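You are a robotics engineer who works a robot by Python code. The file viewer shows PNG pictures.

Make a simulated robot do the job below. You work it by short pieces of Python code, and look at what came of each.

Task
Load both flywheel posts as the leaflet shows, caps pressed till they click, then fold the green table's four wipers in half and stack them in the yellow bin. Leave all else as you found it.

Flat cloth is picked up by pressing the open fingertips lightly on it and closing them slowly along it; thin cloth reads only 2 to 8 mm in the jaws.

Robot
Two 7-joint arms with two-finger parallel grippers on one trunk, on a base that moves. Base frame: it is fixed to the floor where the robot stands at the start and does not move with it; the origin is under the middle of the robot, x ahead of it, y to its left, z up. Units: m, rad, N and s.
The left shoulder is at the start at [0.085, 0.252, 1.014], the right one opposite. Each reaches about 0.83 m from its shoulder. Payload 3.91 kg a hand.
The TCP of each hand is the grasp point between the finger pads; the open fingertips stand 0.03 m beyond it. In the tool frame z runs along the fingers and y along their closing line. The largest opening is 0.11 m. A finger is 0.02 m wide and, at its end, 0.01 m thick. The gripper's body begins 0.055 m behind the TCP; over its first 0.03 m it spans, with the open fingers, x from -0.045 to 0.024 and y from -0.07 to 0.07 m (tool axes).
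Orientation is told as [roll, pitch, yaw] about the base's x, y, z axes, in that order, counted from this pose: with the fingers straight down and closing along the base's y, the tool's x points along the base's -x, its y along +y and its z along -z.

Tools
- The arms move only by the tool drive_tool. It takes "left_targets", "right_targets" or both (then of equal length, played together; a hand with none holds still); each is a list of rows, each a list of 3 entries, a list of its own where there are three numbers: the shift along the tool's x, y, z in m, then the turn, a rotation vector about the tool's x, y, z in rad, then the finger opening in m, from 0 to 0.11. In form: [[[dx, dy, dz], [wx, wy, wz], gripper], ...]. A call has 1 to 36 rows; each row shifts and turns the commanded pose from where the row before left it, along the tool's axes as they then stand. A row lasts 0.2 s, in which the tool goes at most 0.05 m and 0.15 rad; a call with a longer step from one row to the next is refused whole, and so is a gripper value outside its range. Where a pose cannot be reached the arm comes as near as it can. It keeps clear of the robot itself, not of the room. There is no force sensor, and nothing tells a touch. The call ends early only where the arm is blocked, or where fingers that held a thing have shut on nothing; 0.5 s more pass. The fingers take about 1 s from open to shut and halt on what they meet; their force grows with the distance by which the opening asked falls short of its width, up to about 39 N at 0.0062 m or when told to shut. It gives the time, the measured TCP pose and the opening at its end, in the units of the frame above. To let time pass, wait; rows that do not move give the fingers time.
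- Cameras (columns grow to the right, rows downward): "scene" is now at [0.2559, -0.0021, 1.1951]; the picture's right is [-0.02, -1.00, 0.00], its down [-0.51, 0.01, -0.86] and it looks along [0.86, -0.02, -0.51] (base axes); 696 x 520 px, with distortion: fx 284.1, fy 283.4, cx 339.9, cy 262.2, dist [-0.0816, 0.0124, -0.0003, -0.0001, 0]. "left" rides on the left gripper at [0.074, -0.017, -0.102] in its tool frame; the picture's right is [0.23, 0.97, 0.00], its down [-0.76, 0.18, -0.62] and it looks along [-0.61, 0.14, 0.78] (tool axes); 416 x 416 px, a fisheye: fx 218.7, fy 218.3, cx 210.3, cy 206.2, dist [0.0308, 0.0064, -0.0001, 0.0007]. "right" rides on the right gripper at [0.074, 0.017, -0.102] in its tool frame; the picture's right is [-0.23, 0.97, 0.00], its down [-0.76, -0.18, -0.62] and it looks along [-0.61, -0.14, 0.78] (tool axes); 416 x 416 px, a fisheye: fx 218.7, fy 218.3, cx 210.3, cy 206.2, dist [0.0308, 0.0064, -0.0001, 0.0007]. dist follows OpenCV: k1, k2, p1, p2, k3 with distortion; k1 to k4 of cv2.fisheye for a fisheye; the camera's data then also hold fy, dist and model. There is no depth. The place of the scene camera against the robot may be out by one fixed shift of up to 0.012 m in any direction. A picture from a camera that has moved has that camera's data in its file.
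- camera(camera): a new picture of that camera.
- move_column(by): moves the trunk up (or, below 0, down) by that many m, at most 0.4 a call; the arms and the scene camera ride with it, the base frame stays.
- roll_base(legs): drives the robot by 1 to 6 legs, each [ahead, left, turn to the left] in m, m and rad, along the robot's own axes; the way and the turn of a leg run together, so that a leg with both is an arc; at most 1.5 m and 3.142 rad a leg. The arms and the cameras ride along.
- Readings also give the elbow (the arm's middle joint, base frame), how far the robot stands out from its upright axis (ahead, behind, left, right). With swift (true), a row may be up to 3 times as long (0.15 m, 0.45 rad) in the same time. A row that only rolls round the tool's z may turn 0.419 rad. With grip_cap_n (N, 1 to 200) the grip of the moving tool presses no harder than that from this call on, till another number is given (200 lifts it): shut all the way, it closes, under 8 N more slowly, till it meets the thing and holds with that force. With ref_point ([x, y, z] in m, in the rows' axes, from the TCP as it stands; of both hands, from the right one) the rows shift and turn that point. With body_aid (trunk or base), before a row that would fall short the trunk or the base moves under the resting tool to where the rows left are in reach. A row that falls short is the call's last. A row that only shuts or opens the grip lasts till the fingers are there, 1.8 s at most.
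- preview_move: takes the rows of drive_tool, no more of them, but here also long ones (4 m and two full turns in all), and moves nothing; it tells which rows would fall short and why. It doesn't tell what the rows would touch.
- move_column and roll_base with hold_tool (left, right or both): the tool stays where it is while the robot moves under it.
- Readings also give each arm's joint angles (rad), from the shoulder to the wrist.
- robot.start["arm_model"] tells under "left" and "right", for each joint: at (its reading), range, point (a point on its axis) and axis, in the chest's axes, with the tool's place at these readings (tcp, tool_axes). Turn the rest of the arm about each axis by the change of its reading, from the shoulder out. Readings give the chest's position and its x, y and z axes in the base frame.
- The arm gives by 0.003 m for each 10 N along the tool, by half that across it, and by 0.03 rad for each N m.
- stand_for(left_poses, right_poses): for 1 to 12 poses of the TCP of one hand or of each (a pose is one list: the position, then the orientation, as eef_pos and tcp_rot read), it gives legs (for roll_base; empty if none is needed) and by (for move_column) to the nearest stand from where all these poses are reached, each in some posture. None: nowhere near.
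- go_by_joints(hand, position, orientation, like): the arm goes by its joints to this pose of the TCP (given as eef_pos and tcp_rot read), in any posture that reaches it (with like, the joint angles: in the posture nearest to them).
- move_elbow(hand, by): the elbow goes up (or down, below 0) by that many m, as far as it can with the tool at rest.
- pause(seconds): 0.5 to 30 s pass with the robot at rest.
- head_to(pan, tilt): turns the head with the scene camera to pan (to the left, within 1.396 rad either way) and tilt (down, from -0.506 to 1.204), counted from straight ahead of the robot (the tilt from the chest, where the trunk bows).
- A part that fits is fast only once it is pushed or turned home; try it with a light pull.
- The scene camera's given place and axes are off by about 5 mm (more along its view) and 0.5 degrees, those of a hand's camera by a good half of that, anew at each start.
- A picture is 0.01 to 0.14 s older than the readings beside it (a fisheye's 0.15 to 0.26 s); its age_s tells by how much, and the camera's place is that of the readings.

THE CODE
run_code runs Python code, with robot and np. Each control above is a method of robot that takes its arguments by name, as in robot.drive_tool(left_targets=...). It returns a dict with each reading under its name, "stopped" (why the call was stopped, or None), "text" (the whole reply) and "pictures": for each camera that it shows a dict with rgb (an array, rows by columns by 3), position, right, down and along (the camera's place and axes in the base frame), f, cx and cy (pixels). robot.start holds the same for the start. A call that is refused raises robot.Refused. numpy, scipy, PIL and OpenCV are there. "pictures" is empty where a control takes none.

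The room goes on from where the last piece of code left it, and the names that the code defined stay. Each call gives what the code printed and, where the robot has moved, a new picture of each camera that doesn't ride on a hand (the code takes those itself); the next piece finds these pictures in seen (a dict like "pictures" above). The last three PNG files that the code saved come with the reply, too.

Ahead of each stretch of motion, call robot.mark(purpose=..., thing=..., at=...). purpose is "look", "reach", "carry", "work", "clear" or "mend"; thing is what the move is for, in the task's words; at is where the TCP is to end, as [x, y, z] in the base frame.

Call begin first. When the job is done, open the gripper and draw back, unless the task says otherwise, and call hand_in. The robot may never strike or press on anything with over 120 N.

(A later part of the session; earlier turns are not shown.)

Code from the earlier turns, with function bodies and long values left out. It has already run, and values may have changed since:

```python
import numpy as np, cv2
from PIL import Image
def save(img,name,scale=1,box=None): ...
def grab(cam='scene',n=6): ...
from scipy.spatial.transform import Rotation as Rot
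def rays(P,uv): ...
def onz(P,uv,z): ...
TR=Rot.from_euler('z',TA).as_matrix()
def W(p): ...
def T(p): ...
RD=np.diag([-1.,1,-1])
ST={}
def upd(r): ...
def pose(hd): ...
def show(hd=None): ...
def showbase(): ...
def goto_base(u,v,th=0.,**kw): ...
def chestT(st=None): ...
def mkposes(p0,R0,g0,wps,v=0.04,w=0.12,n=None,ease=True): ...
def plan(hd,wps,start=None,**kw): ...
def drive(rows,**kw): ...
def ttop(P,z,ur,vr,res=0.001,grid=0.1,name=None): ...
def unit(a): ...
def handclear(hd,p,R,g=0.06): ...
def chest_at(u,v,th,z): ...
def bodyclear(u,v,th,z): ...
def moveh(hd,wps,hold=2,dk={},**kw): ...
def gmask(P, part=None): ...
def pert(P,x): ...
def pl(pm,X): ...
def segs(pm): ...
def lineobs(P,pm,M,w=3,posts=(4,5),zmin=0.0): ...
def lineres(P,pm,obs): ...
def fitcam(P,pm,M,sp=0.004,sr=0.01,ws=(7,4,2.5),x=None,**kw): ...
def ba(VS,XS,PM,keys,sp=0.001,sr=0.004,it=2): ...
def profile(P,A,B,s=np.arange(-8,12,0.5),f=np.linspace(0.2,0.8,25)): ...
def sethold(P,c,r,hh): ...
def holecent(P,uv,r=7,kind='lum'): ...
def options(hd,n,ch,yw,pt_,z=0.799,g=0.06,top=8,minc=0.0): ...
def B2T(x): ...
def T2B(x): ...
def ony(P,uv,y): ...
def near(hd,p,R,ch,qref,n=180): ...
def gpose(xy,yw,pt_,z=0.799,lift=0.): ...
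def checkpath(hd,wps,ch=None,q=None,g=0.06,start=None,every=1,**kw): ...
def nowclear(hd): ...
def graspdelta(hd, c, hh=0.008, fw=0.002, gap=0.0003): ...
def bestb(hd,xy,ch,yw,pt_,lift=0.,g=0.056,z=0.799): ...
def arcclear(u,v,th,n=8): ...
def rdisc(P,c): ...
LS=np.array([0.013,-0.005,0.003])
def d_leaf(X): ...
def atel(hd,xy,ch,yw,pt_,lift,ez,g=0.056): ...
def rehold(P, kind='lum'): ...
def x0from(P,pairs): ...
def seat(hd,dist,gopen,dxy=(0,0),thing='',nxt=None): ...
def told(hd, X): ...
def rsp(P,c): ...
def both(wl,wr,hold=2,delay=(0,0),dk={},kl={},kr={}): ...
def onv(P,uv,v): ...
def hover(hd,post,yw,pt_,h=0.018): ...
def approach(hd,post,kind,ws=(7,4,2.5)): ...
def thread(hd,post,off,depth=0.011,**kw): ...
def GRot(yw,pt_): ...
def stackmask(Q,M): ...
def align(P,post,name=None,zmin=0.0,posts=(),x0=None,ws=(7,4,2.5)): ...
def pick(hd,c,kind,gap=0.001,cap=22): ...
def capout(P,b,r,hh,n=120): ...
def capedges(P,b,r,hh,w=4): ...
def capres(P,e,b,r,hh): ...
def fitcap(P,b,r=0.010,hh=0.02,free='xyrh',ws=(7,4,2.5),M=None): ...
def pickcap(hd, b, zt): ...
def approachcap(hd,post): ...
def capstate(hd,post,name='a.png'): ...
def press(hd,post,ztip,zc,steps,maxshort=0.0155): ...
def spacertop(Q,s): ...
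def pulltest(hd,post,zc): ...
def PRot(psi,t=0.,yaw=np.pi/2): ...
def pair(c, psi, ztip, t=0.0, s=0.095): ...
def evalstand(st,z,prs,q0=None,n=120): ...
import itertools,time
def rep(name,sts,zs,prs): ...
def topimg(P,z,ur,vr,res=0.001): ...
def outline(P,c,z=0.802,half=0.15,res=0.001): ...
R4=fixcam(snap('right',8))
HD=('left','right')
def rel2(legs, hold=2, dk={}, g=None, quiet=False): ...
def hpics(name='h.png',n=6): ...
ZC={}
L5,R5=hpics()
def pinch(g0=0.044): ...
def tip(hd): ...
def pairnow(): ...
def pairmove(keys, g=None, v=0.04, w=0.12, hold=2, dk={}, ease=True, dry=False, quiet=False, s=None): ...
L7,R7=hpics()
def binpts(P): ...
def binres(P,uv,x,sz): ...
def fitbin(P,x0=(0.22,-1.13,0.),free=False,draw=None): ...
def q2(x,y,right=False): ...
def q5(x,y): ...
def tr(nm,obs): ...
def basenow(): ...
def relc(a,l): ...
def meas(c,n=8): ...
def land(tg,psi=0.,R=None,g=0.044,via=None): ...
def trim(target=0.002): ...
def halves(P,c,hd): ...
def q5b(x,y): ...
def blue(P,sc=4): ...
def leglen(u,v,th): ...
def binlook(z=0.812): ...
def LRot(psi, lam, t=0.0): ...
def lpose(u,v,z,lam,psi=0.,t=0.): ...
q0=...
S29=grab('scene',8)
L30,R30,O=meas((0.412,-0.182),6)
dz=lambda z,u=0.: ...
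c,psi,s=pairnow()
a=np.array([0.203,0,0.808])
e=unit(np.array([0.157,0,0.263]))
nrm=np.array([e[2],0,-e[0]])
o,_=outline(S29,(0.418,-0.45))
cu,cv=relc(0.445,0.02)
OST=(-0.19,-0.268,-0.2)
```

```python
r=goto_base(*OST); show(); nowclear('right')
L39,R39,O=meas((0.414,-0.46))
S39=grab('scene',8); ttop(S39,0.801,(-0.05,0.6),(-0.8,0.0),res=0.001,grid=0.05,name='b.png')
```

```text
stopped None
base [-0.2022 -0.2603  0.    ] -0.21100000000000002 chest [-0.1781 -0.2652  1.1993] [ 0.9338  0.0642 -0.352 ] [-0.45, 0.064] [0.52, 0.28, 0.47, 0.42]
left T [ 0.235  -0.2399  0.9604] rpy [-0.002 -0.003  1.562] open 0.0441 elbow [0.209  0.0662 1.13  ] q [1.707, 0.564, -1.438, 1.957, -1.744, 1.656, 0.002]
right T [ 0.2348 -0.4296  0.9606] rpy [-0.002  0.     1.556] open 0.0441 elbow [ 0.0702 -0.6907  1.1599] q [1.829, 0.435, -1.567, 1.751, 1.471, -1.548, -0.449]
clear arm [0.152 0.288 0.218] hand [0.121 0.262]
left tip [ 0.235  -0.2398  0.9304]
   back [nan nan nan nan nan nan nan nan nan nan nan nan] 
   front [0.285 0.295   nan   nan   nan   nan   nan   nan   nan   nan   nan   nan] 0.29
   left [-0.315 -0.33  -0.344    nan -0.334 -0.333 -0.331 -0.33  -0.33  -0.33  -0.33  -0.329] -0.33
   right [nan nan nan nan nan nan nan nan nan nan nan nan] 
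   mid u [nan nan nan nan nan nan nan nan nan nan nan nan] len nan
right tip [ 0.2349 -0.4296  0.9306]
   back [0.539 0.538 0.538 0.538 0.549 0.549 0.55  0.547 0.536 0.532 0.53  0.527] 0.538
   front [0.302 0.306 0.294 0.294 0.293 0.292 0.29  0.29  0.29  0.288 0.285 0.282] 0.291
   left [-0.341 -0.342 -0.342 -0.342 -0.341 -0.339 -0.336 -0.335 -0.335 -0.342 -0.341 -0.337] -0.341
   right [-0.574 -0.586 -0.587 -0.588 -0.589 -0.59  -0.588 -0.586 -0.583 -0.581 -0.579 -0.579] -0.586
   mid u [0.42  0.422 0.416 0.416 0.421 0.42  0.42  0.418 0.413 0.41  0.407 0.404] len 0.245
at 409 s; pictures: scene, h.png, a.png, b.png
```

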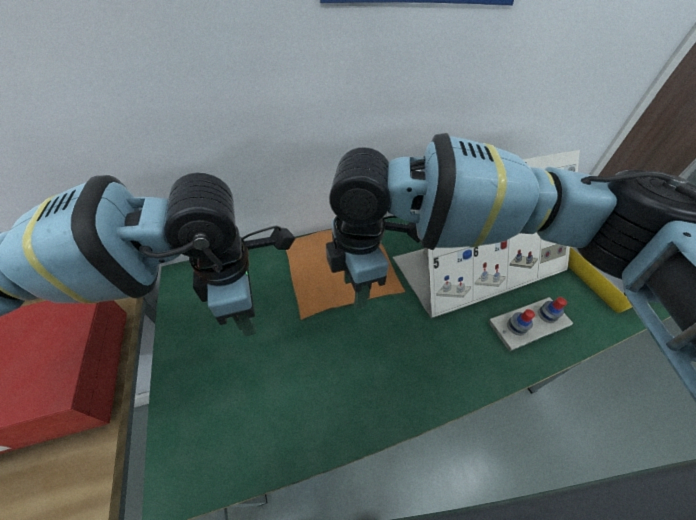

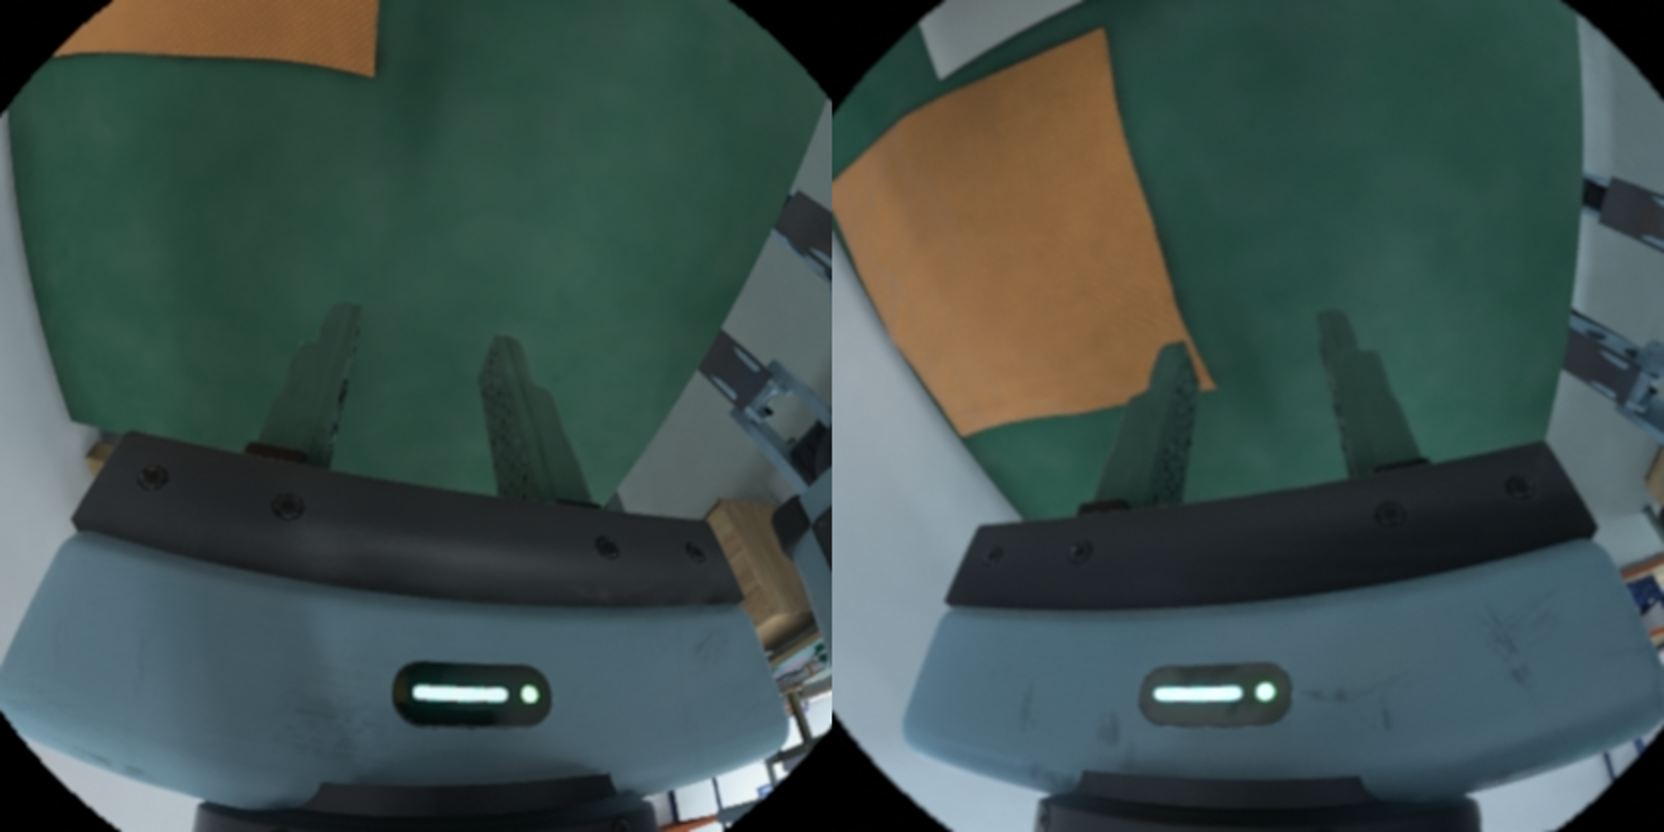

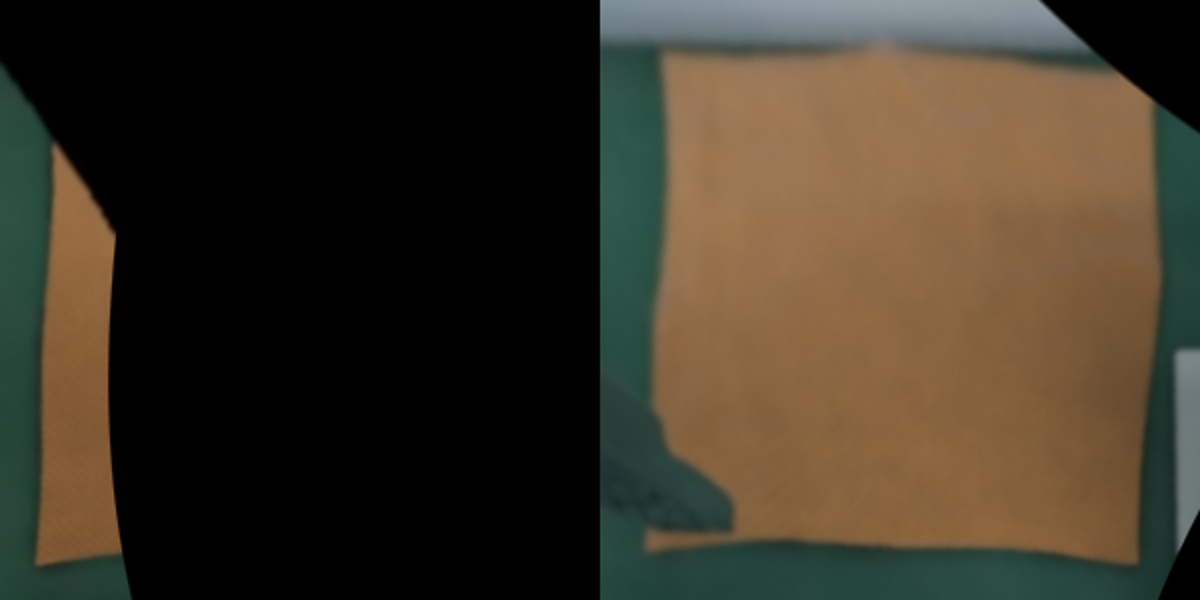

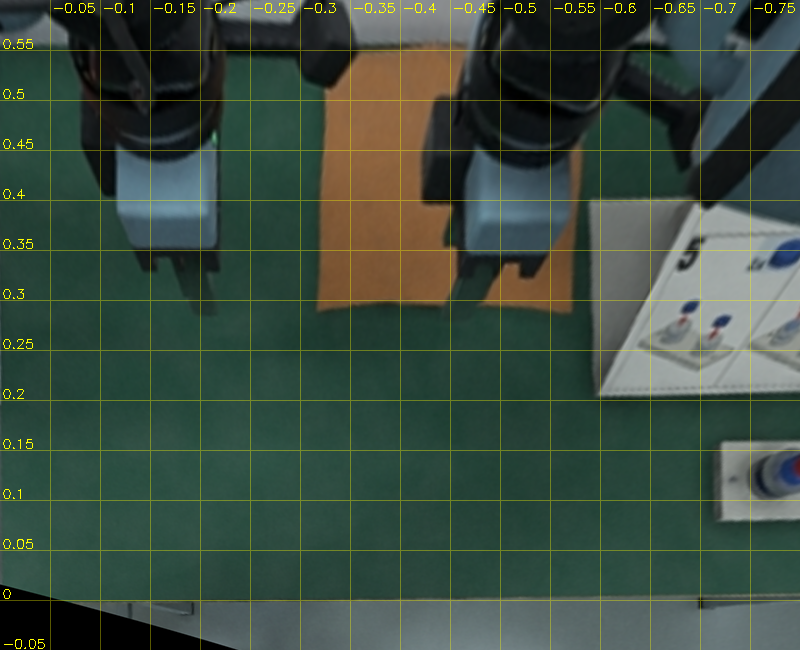

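```python
LAM=0.33
def PRot(psi,t=0.,yaw=np.pi/2):
    return TR@Rot.from_euler('z',psi).as_matrix()@Rot.from_euler('y',-t).as_matrix()@Rot.from_euler('x',-LAM).as_matrix()@Rot.from_euler('z',yaw).as_matrix()@RD
RL=PRot(0.005); zo=0.01*np.sin(LAM)
tipt={'left':np.array([0.408,-0.368,0.80+zo]),'right':np.array([0.409,-0.552,0.7965+zo])}
tcp=lambda t_:W(t_)-RL[:,2]*0.03
wp={hd:[(tcp(tipt[hd]+[-0.06,0.08,0.08]),RL,0.044,0.035),(tcp(tipt[hd]+[0,0.025,0.04]),RL,0.044,0.025),(tcp(tipt[hd]+[0,0,0.008]),RL,0.044,0.014),(tcp(tipt[hd]),RL,0.044,0.004)] for hd in HD}
n=max(len(plan(hd,wp[hd])) for hd in HD)
for hd in HD: print(hd); checkpath(hd,wp[hd],every=2,n=n)
print(robot.preview_move(left_targets=plan('left',wp['left'],n=n),right_targets=plan('right',wp['right'],n=n))['text'])
```

```text
left
0 [ 0.249 -0.245  0.954] hand [0.26  0.247] arm [0.335 0.265 0.201] el [0.21 0.07 1.13] [ 1.69  0.57 -1.43  1.91 -1.76  1.61 -0.05]
2 [ 0.307 -0.264  0.929] hand [0.25 0.19] arm [0.328 0.215 0.175] el [0.2  0.07 1.1 ] [ 1.61  0.56 -1.37  1.7  -1.78  1.43 -0.25]
4 [ 0.357 -0.287  0.906] hand [0.241 0.14 ] arm [0.321 0.165 0.15 ] el [0.2  0.04 1.09] [ 1.56  0.48 -1.33  1.46 -1.76  1.3  -0.44]
6 [ 0.388 -0.315  0.885] hand [0.218 0.109] arm [0.292 0.134 0.136] el [ 0.21 -0.    1.08] [ 1.57  0.34 -1.34  1.21 -1.75  1.26 -0.56]
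8 [ 0.408 -0.339  0.864] hand [0.204 0.089] arm [0.271 0.114 0.12 ] el [ 0.21 -0.05  1.08] [ 1.56  0.21 -1.34  0.98 -1.75  1.23 -0.66]
10 [ 0.408 -0.355  0.843] hand [0.194 0.089] arm [0.256 0.114 0.102] el [ 0.2  -0.07  1.07] [ 1.54  0.14 -1.33  0.87 -1.77  1.19 -0.7 ]
12 [ 0.408 -0.358  0.834] hand [0.193 0.089] arm [0.254 0.114 0.094] el [ 0.2  -0.08  1.07] [ 1.53  0.12 -1.33  0.83 -1.77  1.18 -0.72]
right
0 [ 0.249 -0.434  0.954] hand [0.109 0.247] arm [0.142 0.273 0.213] el [ 0.08 -0.68  1.16] [ 1.83  0.4  -1.59  1.68  1.45 -1.56 -0.49]
2 [ 0.307 -0.45   0.927] hand [0.071 0.19 ] arm [0.112 0.215 0.192] el [ 0.1  -0.63  1.16] [ 1.84  0.24 -1.68  1.36  1.38 -1.59 -0.64]
4 [ 0.358 -0.47   0.902] hand [0.059 0.139] arm [0.092 0.165 0.166] el [ 0.11 -0.58  1.15] [ 1.82  0.09 -1.75  1.    1.33 -1.57 -0.83]
6 [ 0.389 -0.499  0.882] hand [0.037 0.108] arm [0.067 0.133 0.146] el [ 0.11 -0.56  1.13] [ 1.77  0.01 -1.76  0.72  1.32 -1.49 -1.01]
8 [ 0.409 -0.523  0.861] hand [0.034 0.088] arm [0.056 0.113 0.126] el [ 0.11 -0.51  1.12] [ 1.71 -0.14 -1.76  0.32  1.33 -1.41 -1.25]
9 out of reach
10 out of reach
11 out of reach
12 out of reach
13 out of reach
right hand would fall short: row 11, 14 (row 11: the arm is stretched; short by 0.007 m and 0.0 rad; the last pose is in reach with the trunk moved by -0.15 m; with body_aid the robot looks for a place from which the rows are in reach)
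at 409 s; pictures: scene
```

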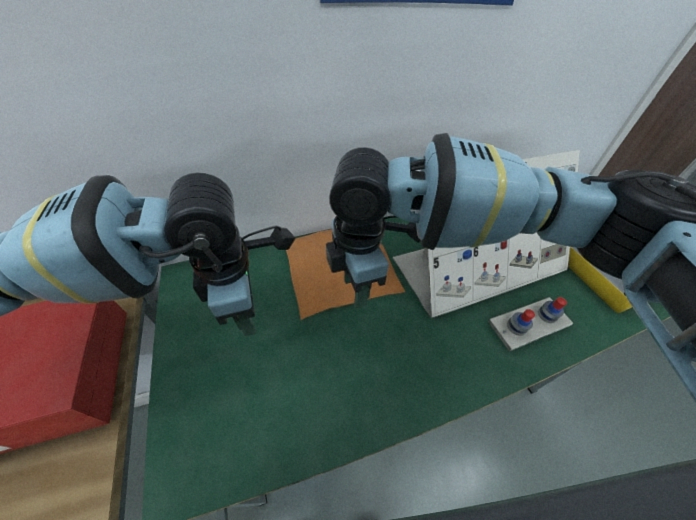

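```python
b=basenow(); cp,cR=chestT(); cm=chest_at(*b,1.2); print(T(cp),T(cm[0]))
def tryst(st,z):
    ch=chest_at(*st,z); out=[]
    for hd in HD:
        q=np.array(ST[hd+'_joint angles']); m=[]; p0,R0=pose(hd)
        for p,R,g in mkposes(p0,R0,0.044,wp[hd],n=14):
            x=near(hd,p,R,ch,q,180)
            if x is None: return print(st,z,hd,'out')
            q=x[0]; m.append([x[2][0],handclear(hd,p,R,0.044)[0],x[3]])
        out+=[np.round(np.min(m,0),3),round(q[3],2)]
    print(np.round(st,3),z,out,round(np.hypot(st[0]-0.04,st[1]+0.02),3))
for st,z in((b,1.2),(b,1.16),(b,1.12),(b,1.08),(b+[0,0,0.06],1.2),(b+[0,0,0.09],1.2),(b+[0.012,-0.005,0.04],1.2),(b+[0.02,-0.012,0.03],1.2),(b+[0.03,-0.02,0.0],1.2)): tryst(st,z)
```

```text
[-0.1781 -0.2652  1.1993] [-0.1716 -0.2668  1.2   ]
[-0.2022 -0.2603 -0.211 ] 1.2 right out
[-0.202 -0.26  -0.211] 1.16 [array([0.254, 0.192, 0.305]), np.float64(1.05), array([0.017, 0.034, 0.326]), np.float64(0.69)] 0.341
[-0.202 -0.26  -0.211] 1.12 [array([0.254, 0.192, 0.254]), np.float64(1.17), array([0.005, 0.034, 0.247]), np.float64(0.86)] 0.341
[-0.202 -0.26  -0.211] 1.08 [array([0.254, 0.192, 0.176]), np.float64(1.25), array([-0.002,  0.034,  0.186]), np.float64(0.97)] 0.341
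[-0.202 -0.26  -0.151] 1.2 [array([0.254, 0.192, 0.394]), np.float64(0.73), array([0.022, 0.034, 0.4  ]), np.float64(0.61)] 0.341
[-0.202 -0.26  -0.121] 1.2 [array([0.254, 0.192, 0.349]), np.float64(0.64), array([0.017, 0.034, 0.373]), np.float64(0.71)] 0.341
[-0.19  -0.265 -0.171] 1.2 [array([0.254, 0.192, 0.396]), np.float64(0.91), array([0.017, 0.034, 0.391]), np.float64(0.7)] 0.336
[-0.182 -0.272 -0.181] 1.2 [array([0.254, 0.192, 0.398]), np.float64(1.01), array([0.012, 0.034, 0.359]), np.float64(0.75)] 0.336
[-0.172 -0.28  -0.211] 1.2 [array([0.254, 0.192, 0.399]), np.float64(1.15), array([0.01 , 0.034, 0.375]), np.float64(0.77)] 0.336
at 409 s; pictures: none, as the robot has not moved
```

```python
def mkwp(lam,vr,vl):
    global LAM,RL,wp,tipt,zo
    LAM=lam; RL=PRot(0.005); zo=0.01*np.sin(LAM)
    tipt={'left':np.array([0.408,vl,0.80+zo]),'right':np.array([0.4095,vr,0.7965+zo])}
    wp={hd:[(tcp(tipt[hd]+[-0.06,0.08,0.08]),RL,0.044,0.035),(tcp(tipt[hd]+[0,0.025,0.04]),RL,0.044,0.025),(tcp(tipt[hd]+[0,0,0.008]),RL,0.044,0.014),(tcp(tipt[hd]),RL,0.044,0.004)] for hd in HD}
b2=b+[-0.0065,0.0016,0]   # the chest stands a little behind my model's
for lam in(0.33,0.4):
    for vr in(-0.552,-0.544):
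        mkwp(lam,vr,vr+0.183); print('lam',lam,'vr',vr)
        for d in(0.04,0.055,0.07,0.09): tryst(b2+[0,0,d],1.2)
```

```text
lam 0.33 vr -0.552
[-0.209 -0.259 -0.171] 1.2 [array([0.253, 0.192, 0.39 ]), np.float64(0.71), array([0.032, 0.034, 0.341]), np.float64(0.38)] 0.345
[-0.209 -0.259 -0.156] 1.2 [array([0.253, 0.192, 0.391]), np.float64(0.67), array([0.029, 0.034, 0.398]), np.float64(0.47)] 0.345
[-0.209 -0.259 -0.141] 1.2 [array([0.253, 0.192, 0.355]), np.float64(0.61), array([0.025, 0.034, 0.394]), np.float64(0.54)] 0.345
[-0.209 -0.259 -0.121] 1.2 [array([0.253, 0.192, 0.3  ]), np.float64(0.54), array([0.021, 0.034, 0.388]), np.float64(0.62)] 0.345
lam 0.33 vr -0.544
[-0.209 -0.259 -0.171] 1.2 [array([0.261, 0.199, 0.39 ]), np.float64(0.75), array([0.04 , 0.039, 0.324]), np.float64(0.36)] 0.345
[-0.209 -0.259 -0.156] 1.2 [array([0.261, 0.199, 0.391]), np.float64(0.71), array([0.036, 0.039, 0.399]), np.float64(0.46)] 0.345
[-0.209 -0.259 -0.141] 1.2 [array([0.261, 0.199, 0.389]), np.float64(0.66), array([0.032, 0.039, 0.395]), np.float64(0.54)] 0.345
[-0.209 -0.259 -0.121] 1.2 [array([0.261, 0.199, 0.339]), np.float64(0.59), array([0.028, 0.039, 0.389]), np.float64(0.62)] 0.345
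lam 0.4 vr -0.552
[-0.209 -0.259 -0.171] 1.2 [array([0.268, 0.199, 0.399]), np.float64(0.77), array([0.047, 0.04 , 0.235]), np.float64(0.27)] 0.345
[-0.209 -0.259 -0.156] 1.2 [array([0.268, 0.199, 0.4  ]), np.float64(0.73), array([0.042, 0.04 , 0.36 ]), np.float64(0.42)] 0.345
[-0.209 -0.259 -0.141] 1.2 [array([0.268, 0.199, 0.401]), np.float64(0.68), array([0.038, 0.04 , 0.355]), np.float64(0.5)] 0.345
[-0.209 -0.259 -0.121] 1.2 [array([0.268, 0.199, 0.356]), np.float64(0.62), array([0.033, 0.04 , 0.349]), np.float64(0.59)] 0.345
lam 0.4 vr -0.544
[-0.2087 -0.2587 -0.171 ] 1.2 right out
[-0.209 -0.259 -0.156] 1.2 [array([0.276, 0.207, 0.4  ]), np.float64(0.77), array([0.049, 0.045, 0.351]), np.float64(0.4)] 0.345
[-0.209 -0.259 -0.141] 1.2 [array([0.276, 0.207, 0.401]), np.float64(0.72), array([0.044, 0.045, 0.355]), np.float64(0.49)] 0.345
[-0.209 -0.259 -0.121] 1.2 [array([0.276, 0.207, 0.389]), np.float64(0.66), array([0.04 , 0.045, 0.348]), np.float64(0.58)] 0.345
at 409 s; pictures: none, as the robot has not moved
```

```python
r=upd(robot.roll_base(legs=[[0.0,0.0,0.06]])); print(r['stopped']); showbase()
mkwp(0.35,-0.547,-0.364)
n=max(len(plan(hd,wp[hd])) for hd in HD)
checkpath('right',wp['right'],every=2,n=n)
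pv=robot.preview_move(left_targets=plan('left',wp['left'],n=n),right_targets=plan('right',wp['right'],n=n))['text']; print(pv)
if 'every row is in reach' in pv:
    n=max(len(plan(hd,wp[hd][:2])) for hd in HD)
    both(wp['left'][:2],wp['right'][:2],hold=2,kl=dict(n=n),kr=dict(n=n)); nowclear('right')
    L40,R40,O=meas((0.412,-0.46))
    S40=grab('scene',8); save(S40['rgb'],'s.png',5,(250,130,520,350))
```

```text
None
base [-0.2062 -0.2629  0.    ] -0.15300000000000002 chest [-0.1776 -0.2638  1.1993] [ 0.9283  0.1193 -0.3522] [-0.45, 0.064] [0.52, 0.28, 0.47, 0.42]
0 [ 0.257 -0.41   0.954] hand [0.117 0.239] arm [0.141 0.265 0.213] el [ 0.1  -0.67  1.16] [ 1.83  0.41 -1.58  1.69  1.45 -1.57 -0.48]
2 [ 0.311 -0.437  0.927] hand [0.083 0.186] arm [0.113 0.212 0.191] el [ 0.12 -0.63  1.16] [ 1.83  0.29 -1.67  1.4   1.37 -1.61 -0.61]
4 [ 0.358 -0.465  0.902] hand [0.066 0.139] arm [0.091 0.164 0.165] el [ 0.13 -0.59  1.15] [ 1.82  0.17 -1.75  1.1   1.32 -1.6  -0.76]
6 [ 0.389 -0.493  0.881] hand [0.043 0.108] arm [0.066 0.133 0.145] el [ 0.13 -0.57  1.14] [ 1.78  0.11 -1.76  0.86  1.3  -1.52 -0.93]
8 [ 0.409 -0.517  0.861] hand [0.04  0.088] arm [0.049 0.113 0.124] el [ 0.13 -0.55  1.12] [ 1.73  0.04 -1.75  0.61  1.29 -1.45 -1.08]
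10 [ 0.409 -0.534  0.84 ] hand [0.04  0.088] arm [0.036 0.113 0.103] el [ 0.12 -0.55  1.11] [ 1.69  0.04 -1.76  0.55  1.28 -1.41 -1.12]
12 [ 0.409 -0.537  0.83 ] hand [0.044 0.088] arm [0.035 0.113 0.093] el [ 0.12 -0.54  1.1 ] [ 1.67  0.02 -1.75  0.5   1.28 -1.39 -1.15]
every row is in reach
left T [ 0.4086 -0.3282  0.8714] rpy [0.    0.347 1.579] open 0.0441 elbow [ 0.1934 -0.0439  1.0849] q [1.581, 0.148, -1.342, 0.911, -1.721, 1.227, -0.723]
right T [ 0.4097 -0.5111  0.8679] rpy [0.    0.351 1.577] open 0.0441 elbow [ 0.1285 -0.5484  1.1222] q [1.733, 0.04, -1.719, 0.627, 1.262, -1.48, -1.073]
clear arm [0.055 0.113 0.131] hand [0.043 0.087]
left tip [ 0.4087 -0.3384  0.8432]
   back [0.537 0.537 0.538 0.54  0.542 0.544 0.542   nan   nan   nan   nan   nan] 0.54
   front [0.288 0.29  0.29  0.29  0.288 0.287 0.288 0.288 0.289 0.286   nan   nan] 0.288
   left [-0.334 -0.336 -0.337 -0.336 -0.342 -0.333 -0.331 -0.331 -0.342 -0.33  -0.33  -0.329] -0.3335
   right [nan nan nan nan nan nan nan nan nan nan nan nan] 
   mid u [0.412 0.413 0.414 0.415 0.415 0.415 0.415   nan   nan   nan   nan   nan] len 0.25
right tip [ 0.4097 -0.5214  0.8397]
   back [  nan 0.558   nan   nan   nan 0.525 0.544 0.542 0.54  0.536 0.534 0.534] 0.538
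   front [  nan   nan   nan   nan 0.268 0.295 0.295 0.296 0.296 0.295 0.292 0.289] 0.295
   left [-0.319 -0.32  -0.32  -0.32  -0.316    nan    nan    nan    nan    nan    nan    nan] -0.32
   right [-0.587 -0.588 -0.589 -0.59  -0.591 -0.591 -0.589 -0.586 -0.584 -0.581 -0.58  -0.58 ] -0.5875
   mid u [  nan   nan   nan   nan   nan 0.41  0.419 0.419 0.418 0.415 0.413 0.411] len 0.244
at 412 s; pictures: scene, h.png, a.png, s.png
```

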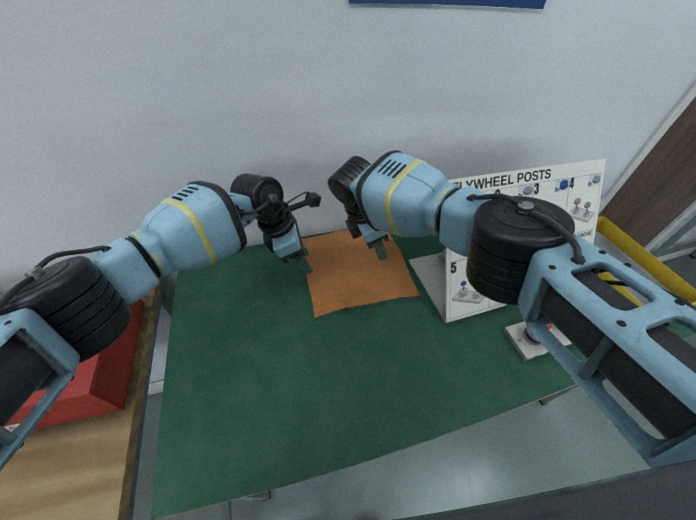

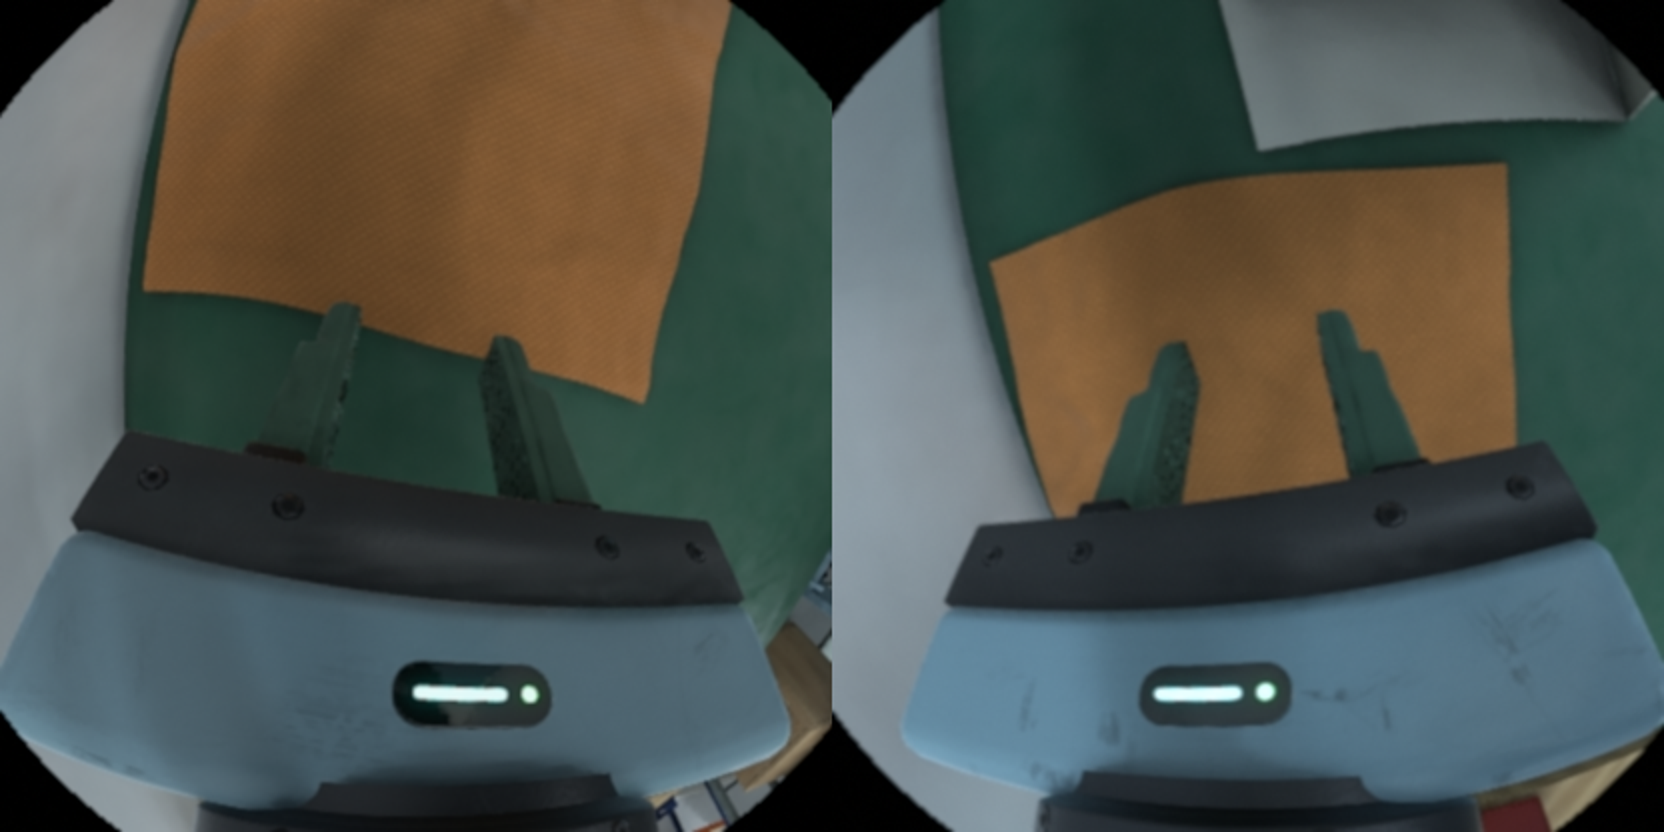

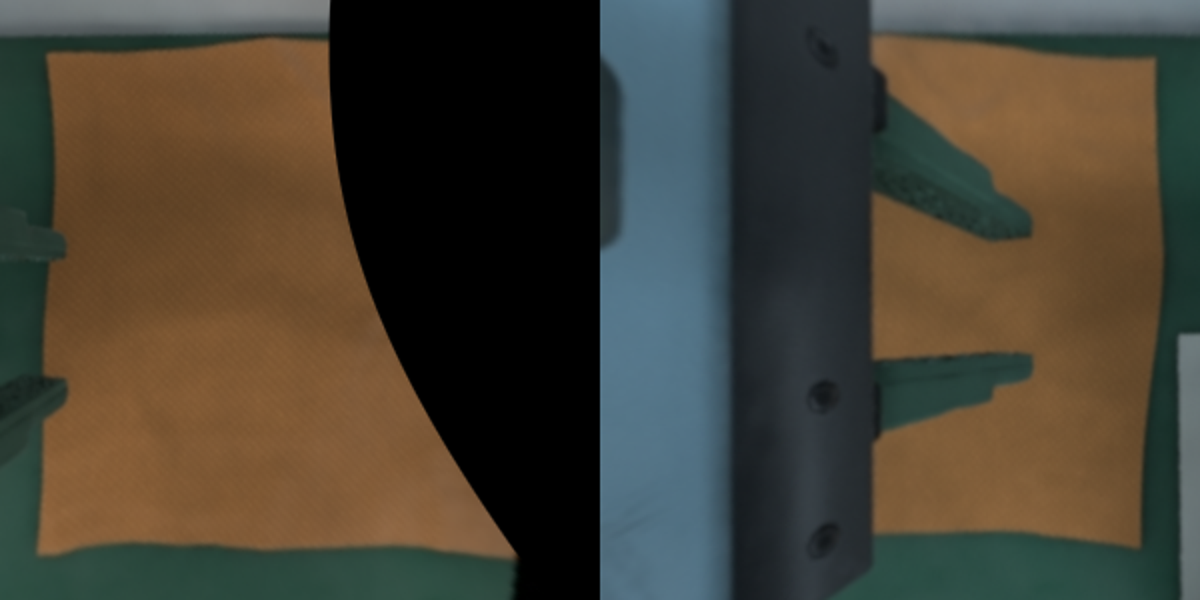

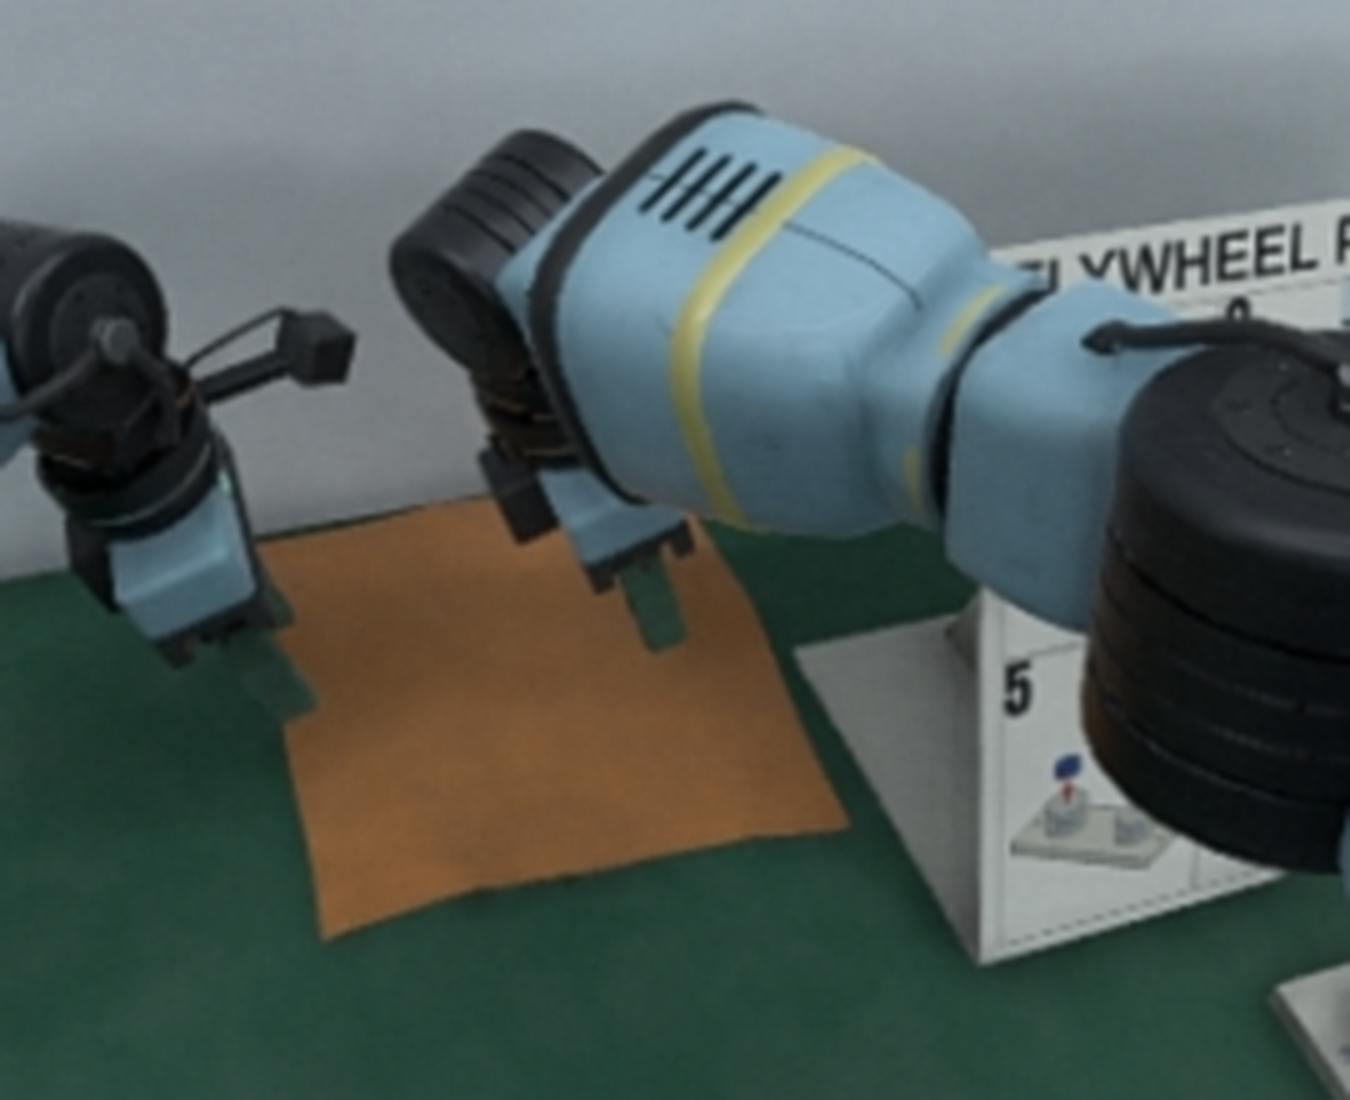

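```python
tipt['left'][0]=0.4125; tipt['right'][0]=0.4135; tipt['left'][1]=-0.365
w={hd:[(tcp(tipt[hd]+[0,0,0.008]),RL,0.044,0.014),(tcp(tipt[hd]+[0,0,-0.003]),RL,0.044,0.004)] for hd in HD}
n=max(len(plan(hd,w[hd])) for hd in HD)
pv=robot.preview_move(left_targets=plan('left',w['left'],n=n),right_targets=plan('right',w['right'],n=n))['text']; print(pv)
if 'every row is in reach' in pv:
    both(w['left'],w['right'],hold=1,kl=dict(n=n),kr=dict(n=n)); nowclear('right')
    for hd in HD: ZC[hd]=w[hd][-1][0][2]; print(hd,'short',(pose(hd)[0]-w[hd][-1][0])@TR*1e3)
    L41,R41=hpics()
```

```text
every row is in reach
left T [ 0.4126 -0.3543  0.8323] rpy [0.001 0.356 1.572] open 0.0441 elbow [ 0.1817 -0.0956  1.0751] q [1.548, -0.01, -1.339, 0.63, -1.709, 1.155, -0.867]
right T [ 0.4131 -0.5368  0.8273] rpy [-0.002  0.349  1.576] open 0.0441 elbow [ 0.1229 -0.5238  1.0971] q [1.651, -0.03, -1.707, 0.382, 1.241, -1.374, -1.211]
clear arm [0.041 0.11  0.091] hand [0.048 0.084]
left short [0.1514 0.3779 3.6898]
right short [-0.2994 -0.078   2.1898]
at 414 s; pictures: scene, h.png
```

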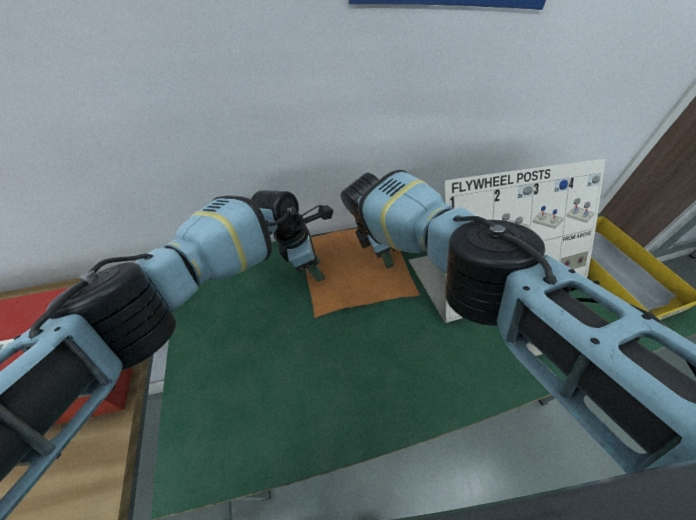

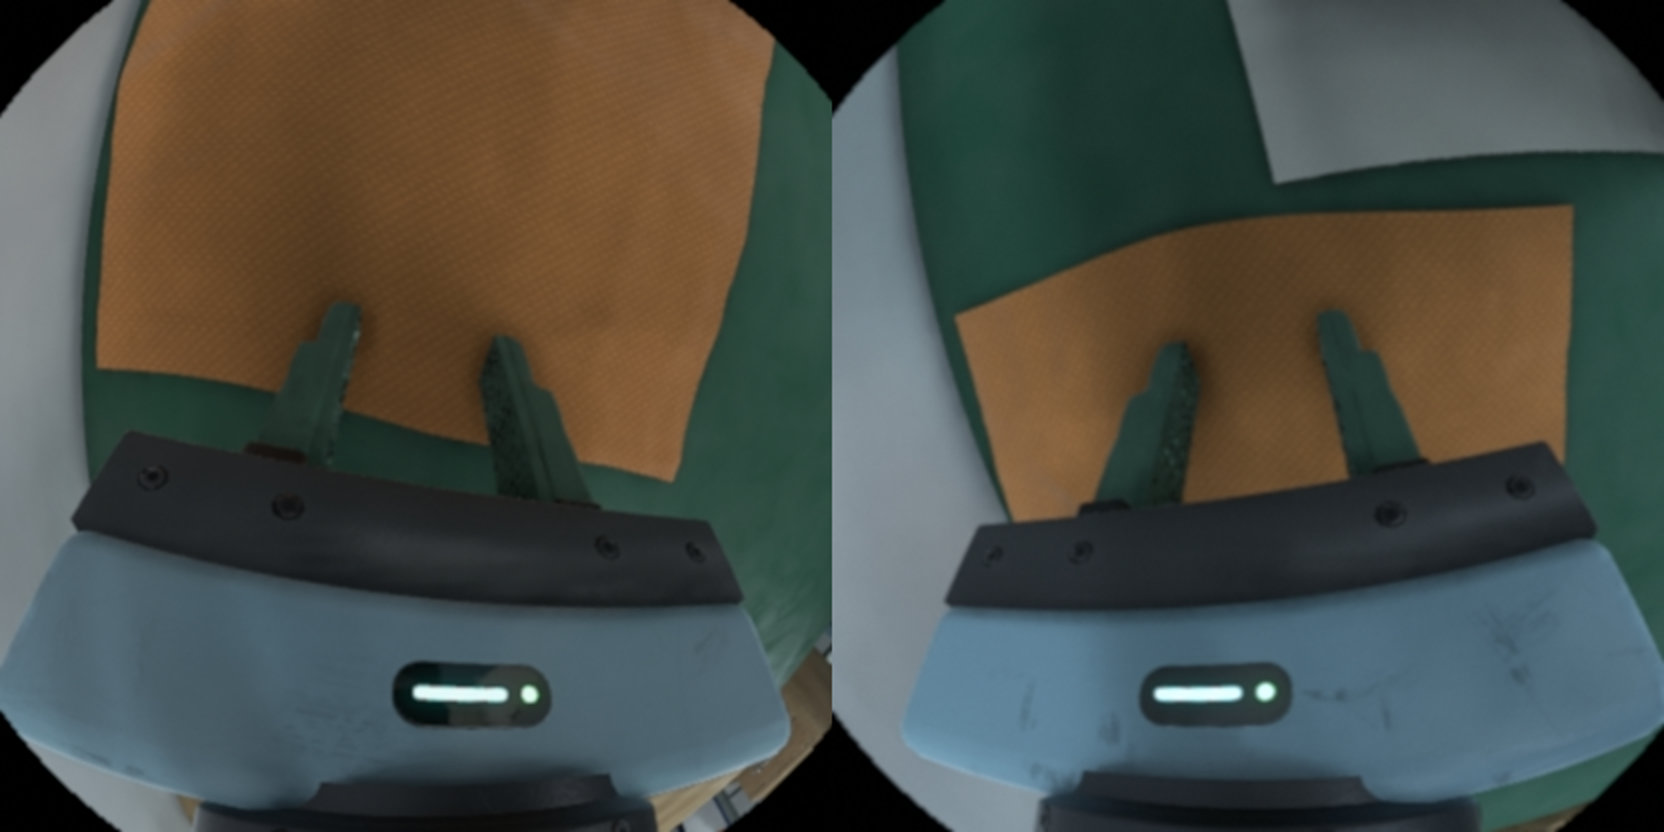

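```python
pinch()
L42,R42=hpics()
Image.fromarray(np.hstack([halves(L42,(0.412,-0.46),'left'),halves(R42,(0.412,-0.46),'right')])).resize((1200,600)).save('a.png')
```

```text
left T [ 0.4119 -0.3555  0.8321] rpy [-0.003  0.356  1.569] open 0.002 elbow [ 0.1817 -0.0956  1.0751] q [1.548, -0.01, -1.342, 0.637, -1.71, 1.154, -0.864]
right T [ 0.4136 -0.5362  0.8274] rpy [0.001 0.351 1.577] open 0.002 elbow [ 0.123  -0.5198  1.097 ] q [1.651, -0.042, -1.703, 0.358, 1.239, -1.375, -1.225]
at 418 s; pictures: scene, h.png, a.png
```

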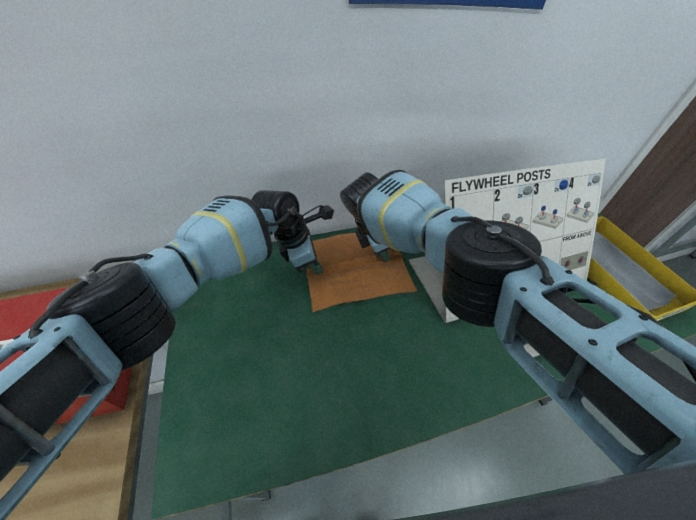

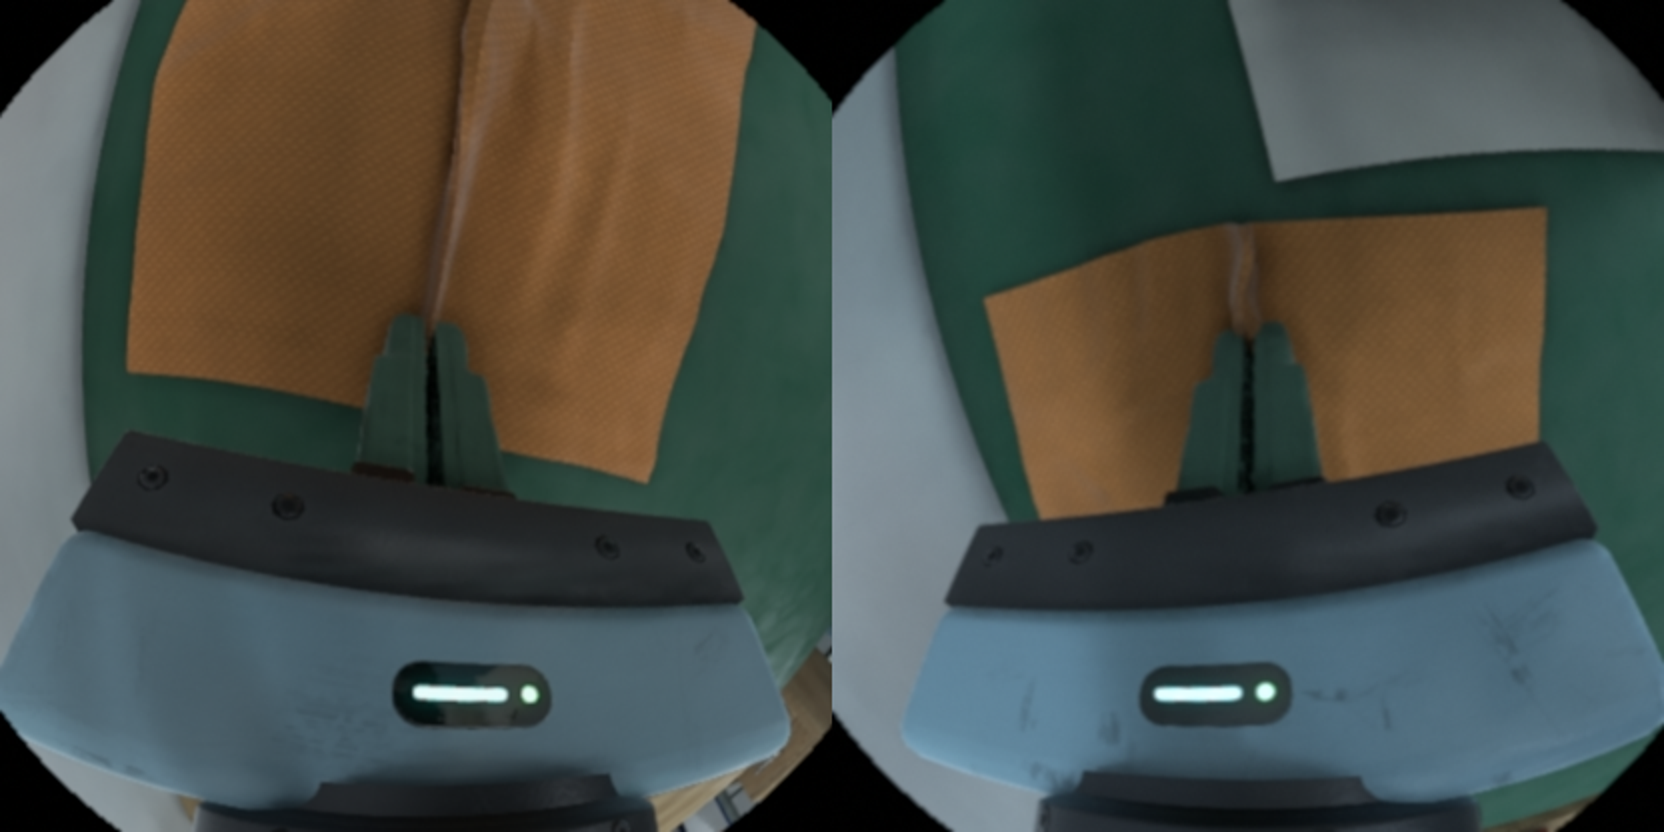

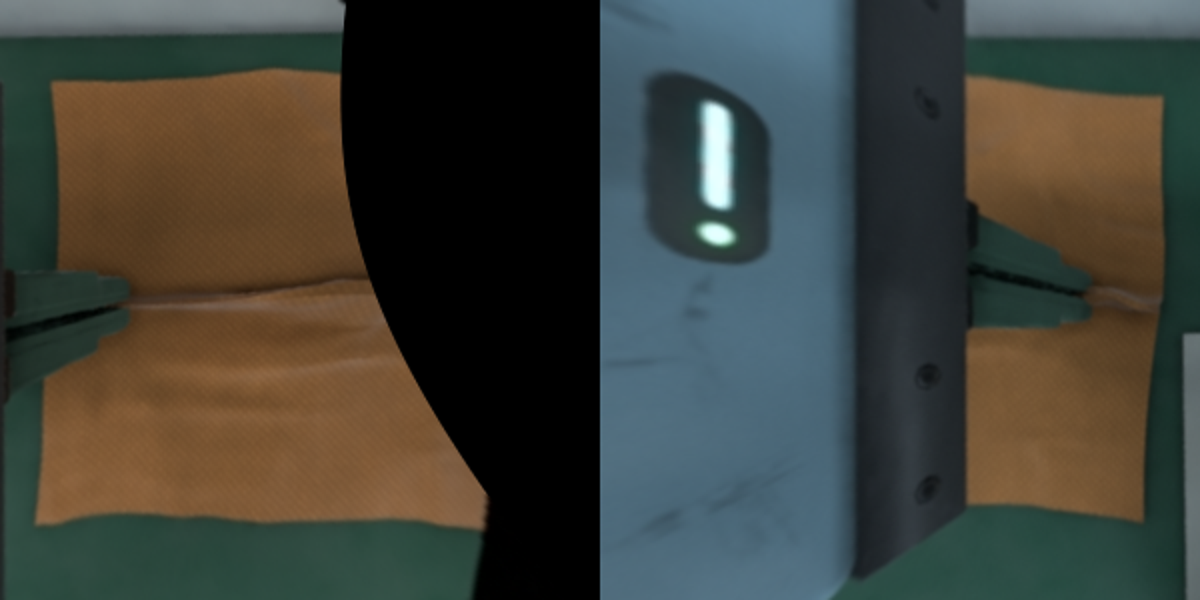

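```python
c,psi,s=pairnow(); print(c,psi,s,LAM)
cu,cv=relc(0.43,0.0); print(cu,cv)
keysO=[(c[0],c[1]+0.012,0.83,psi,0,0.014),(c[0]-0.005,c[1]+0.07,0.90,psi,0.02,0.026),(c[0]-0.05,c[1]+0.125,0.96,psi,0.1,0.03),(cu,cv,1.005,psi,0.25,0.03)]
rows=pairmove(keysO,dry=True)
qc={}
for hd in HD:
    q=np.array(ST[hd+'_joint angles'])
    for k in keysO: q=near(hd,*pair(k[:2],k[3],k[2],k[4],s)[hd],chestT(),q,180)[0]
    qc[hd]=q
for st in[(-0.14,-1.62,1.07),(-0.14,-1.66,1.07),(-0.18,-1.64,1.05),(-0.16,-1.68,1.1)]:
    a0=(st[0]+0.43*np.cos(st[2]),st[1]+0.43*np.sin(st[2]))
    prs=[pair((a0[0]+(0.223-a0[0])*f,a0[1]+(-1.09-a0[1])*f),st[2]+0.155+(np.pi/2-st[2]-0.155)*f,1.005,0.25+0.3*f,s) for f in np.linspace(0,1,6)]+[pair((0.223,-1.07),np.pi/2,0.95,0.55,s),pair((0.223,-1.12),np.pi/2,0.89,0.47,s),pair((0.223,-1.18),np.pi/2,0.835,0.36,s)]
    o=evalstand(st,1.2,prs,qc,120); print(st,None if o is None else [(np.round(o[hd][0],2),np.round(o[hd][1],2)) for hd in HD],[round(handclear('right',*p_['right'],0.01)[0],3) for p_ in prs[-4:]])
```

```text
[ 0.4128 -0.4562  0.8016] 0.009601538925358262 0.09029612774390629 0.35
0.218836207449645 -0.32835242706229584
left 17 min hand leaf/wall, arm leaf/wall, joint [0.201 0.085 0.264 0.111 0.237] [ 1.82  0.74 -1.41  2.28 -1.86  1.37  0.09]
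right 17 min hand leaf/wall, arm leaf/wall, joint [0.039 0.083 0.042 0.109 0.077] [ 1.93  0.34 -1.53  1.97  1.3  -1.93 -0.12]
every row is in reach
(-0.14, -1.62, 1.07) [(array([0.29, 0.46, 0.22]), array([ 1.48,  0.24, -1.5 ,  1.68, -2.49,  1.36,  0.33])), (array([0.17, 0.14, 0.07]), array([ 1.71,  0.55, -1.71,  1.59,  0.83, -1.25, -0.78]))] [np.float64(0.058), np.float64(0.033), np.float64(0.079), np.float64(0.121)]
(-0.14, -1.66, 1.07) [(array([0.29, 0.46, 0.22]), array([ 1.46,  0.26, -1.43,  1.59, -2.47,  1.31,  0.21])), (array([0.17, 0.16, 0.07]), array([ 1.73,  0.44, -1.72,  1.4 ,  0.89, -1.2 , -0.84]))] [np.float64(0.058), np.float64(0.033), np.float64(0.079), np.float64(0.121)]
(-0.18, -1.64, 1.05) [(array([0.29, 0.46, 0.22]), array([ 1.51,  0.16, -1.49,  1.5 , -2.45,  1.3 ,  0.27])), (array([0.17, 0.18, 0.07]), array([ 1.73,  0.51, -1.72,  1.41,  0.9 , -1.15, -0.91]))] [np.float64(0.058), np.float64(0.033), np.float64(0.079), np.float64(0.121)]
(-0.16, -1.68, 1.1) [(array([0.29, 0.46, 0.22]), array([ 1.54,  0.18, -1.49,  1.42, -2.39,  1.22,  0.17])), (array([0.17, 0.18, 0.07]), array([ 1.82,  0.43, -1.86,  1.31,  1.  , -1.08, -0.85]))] [np.float64(0.058), np.float64(0.033), np.float64(0.079), np.float64(0.121)]
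at 418 s; pictures: scene
```

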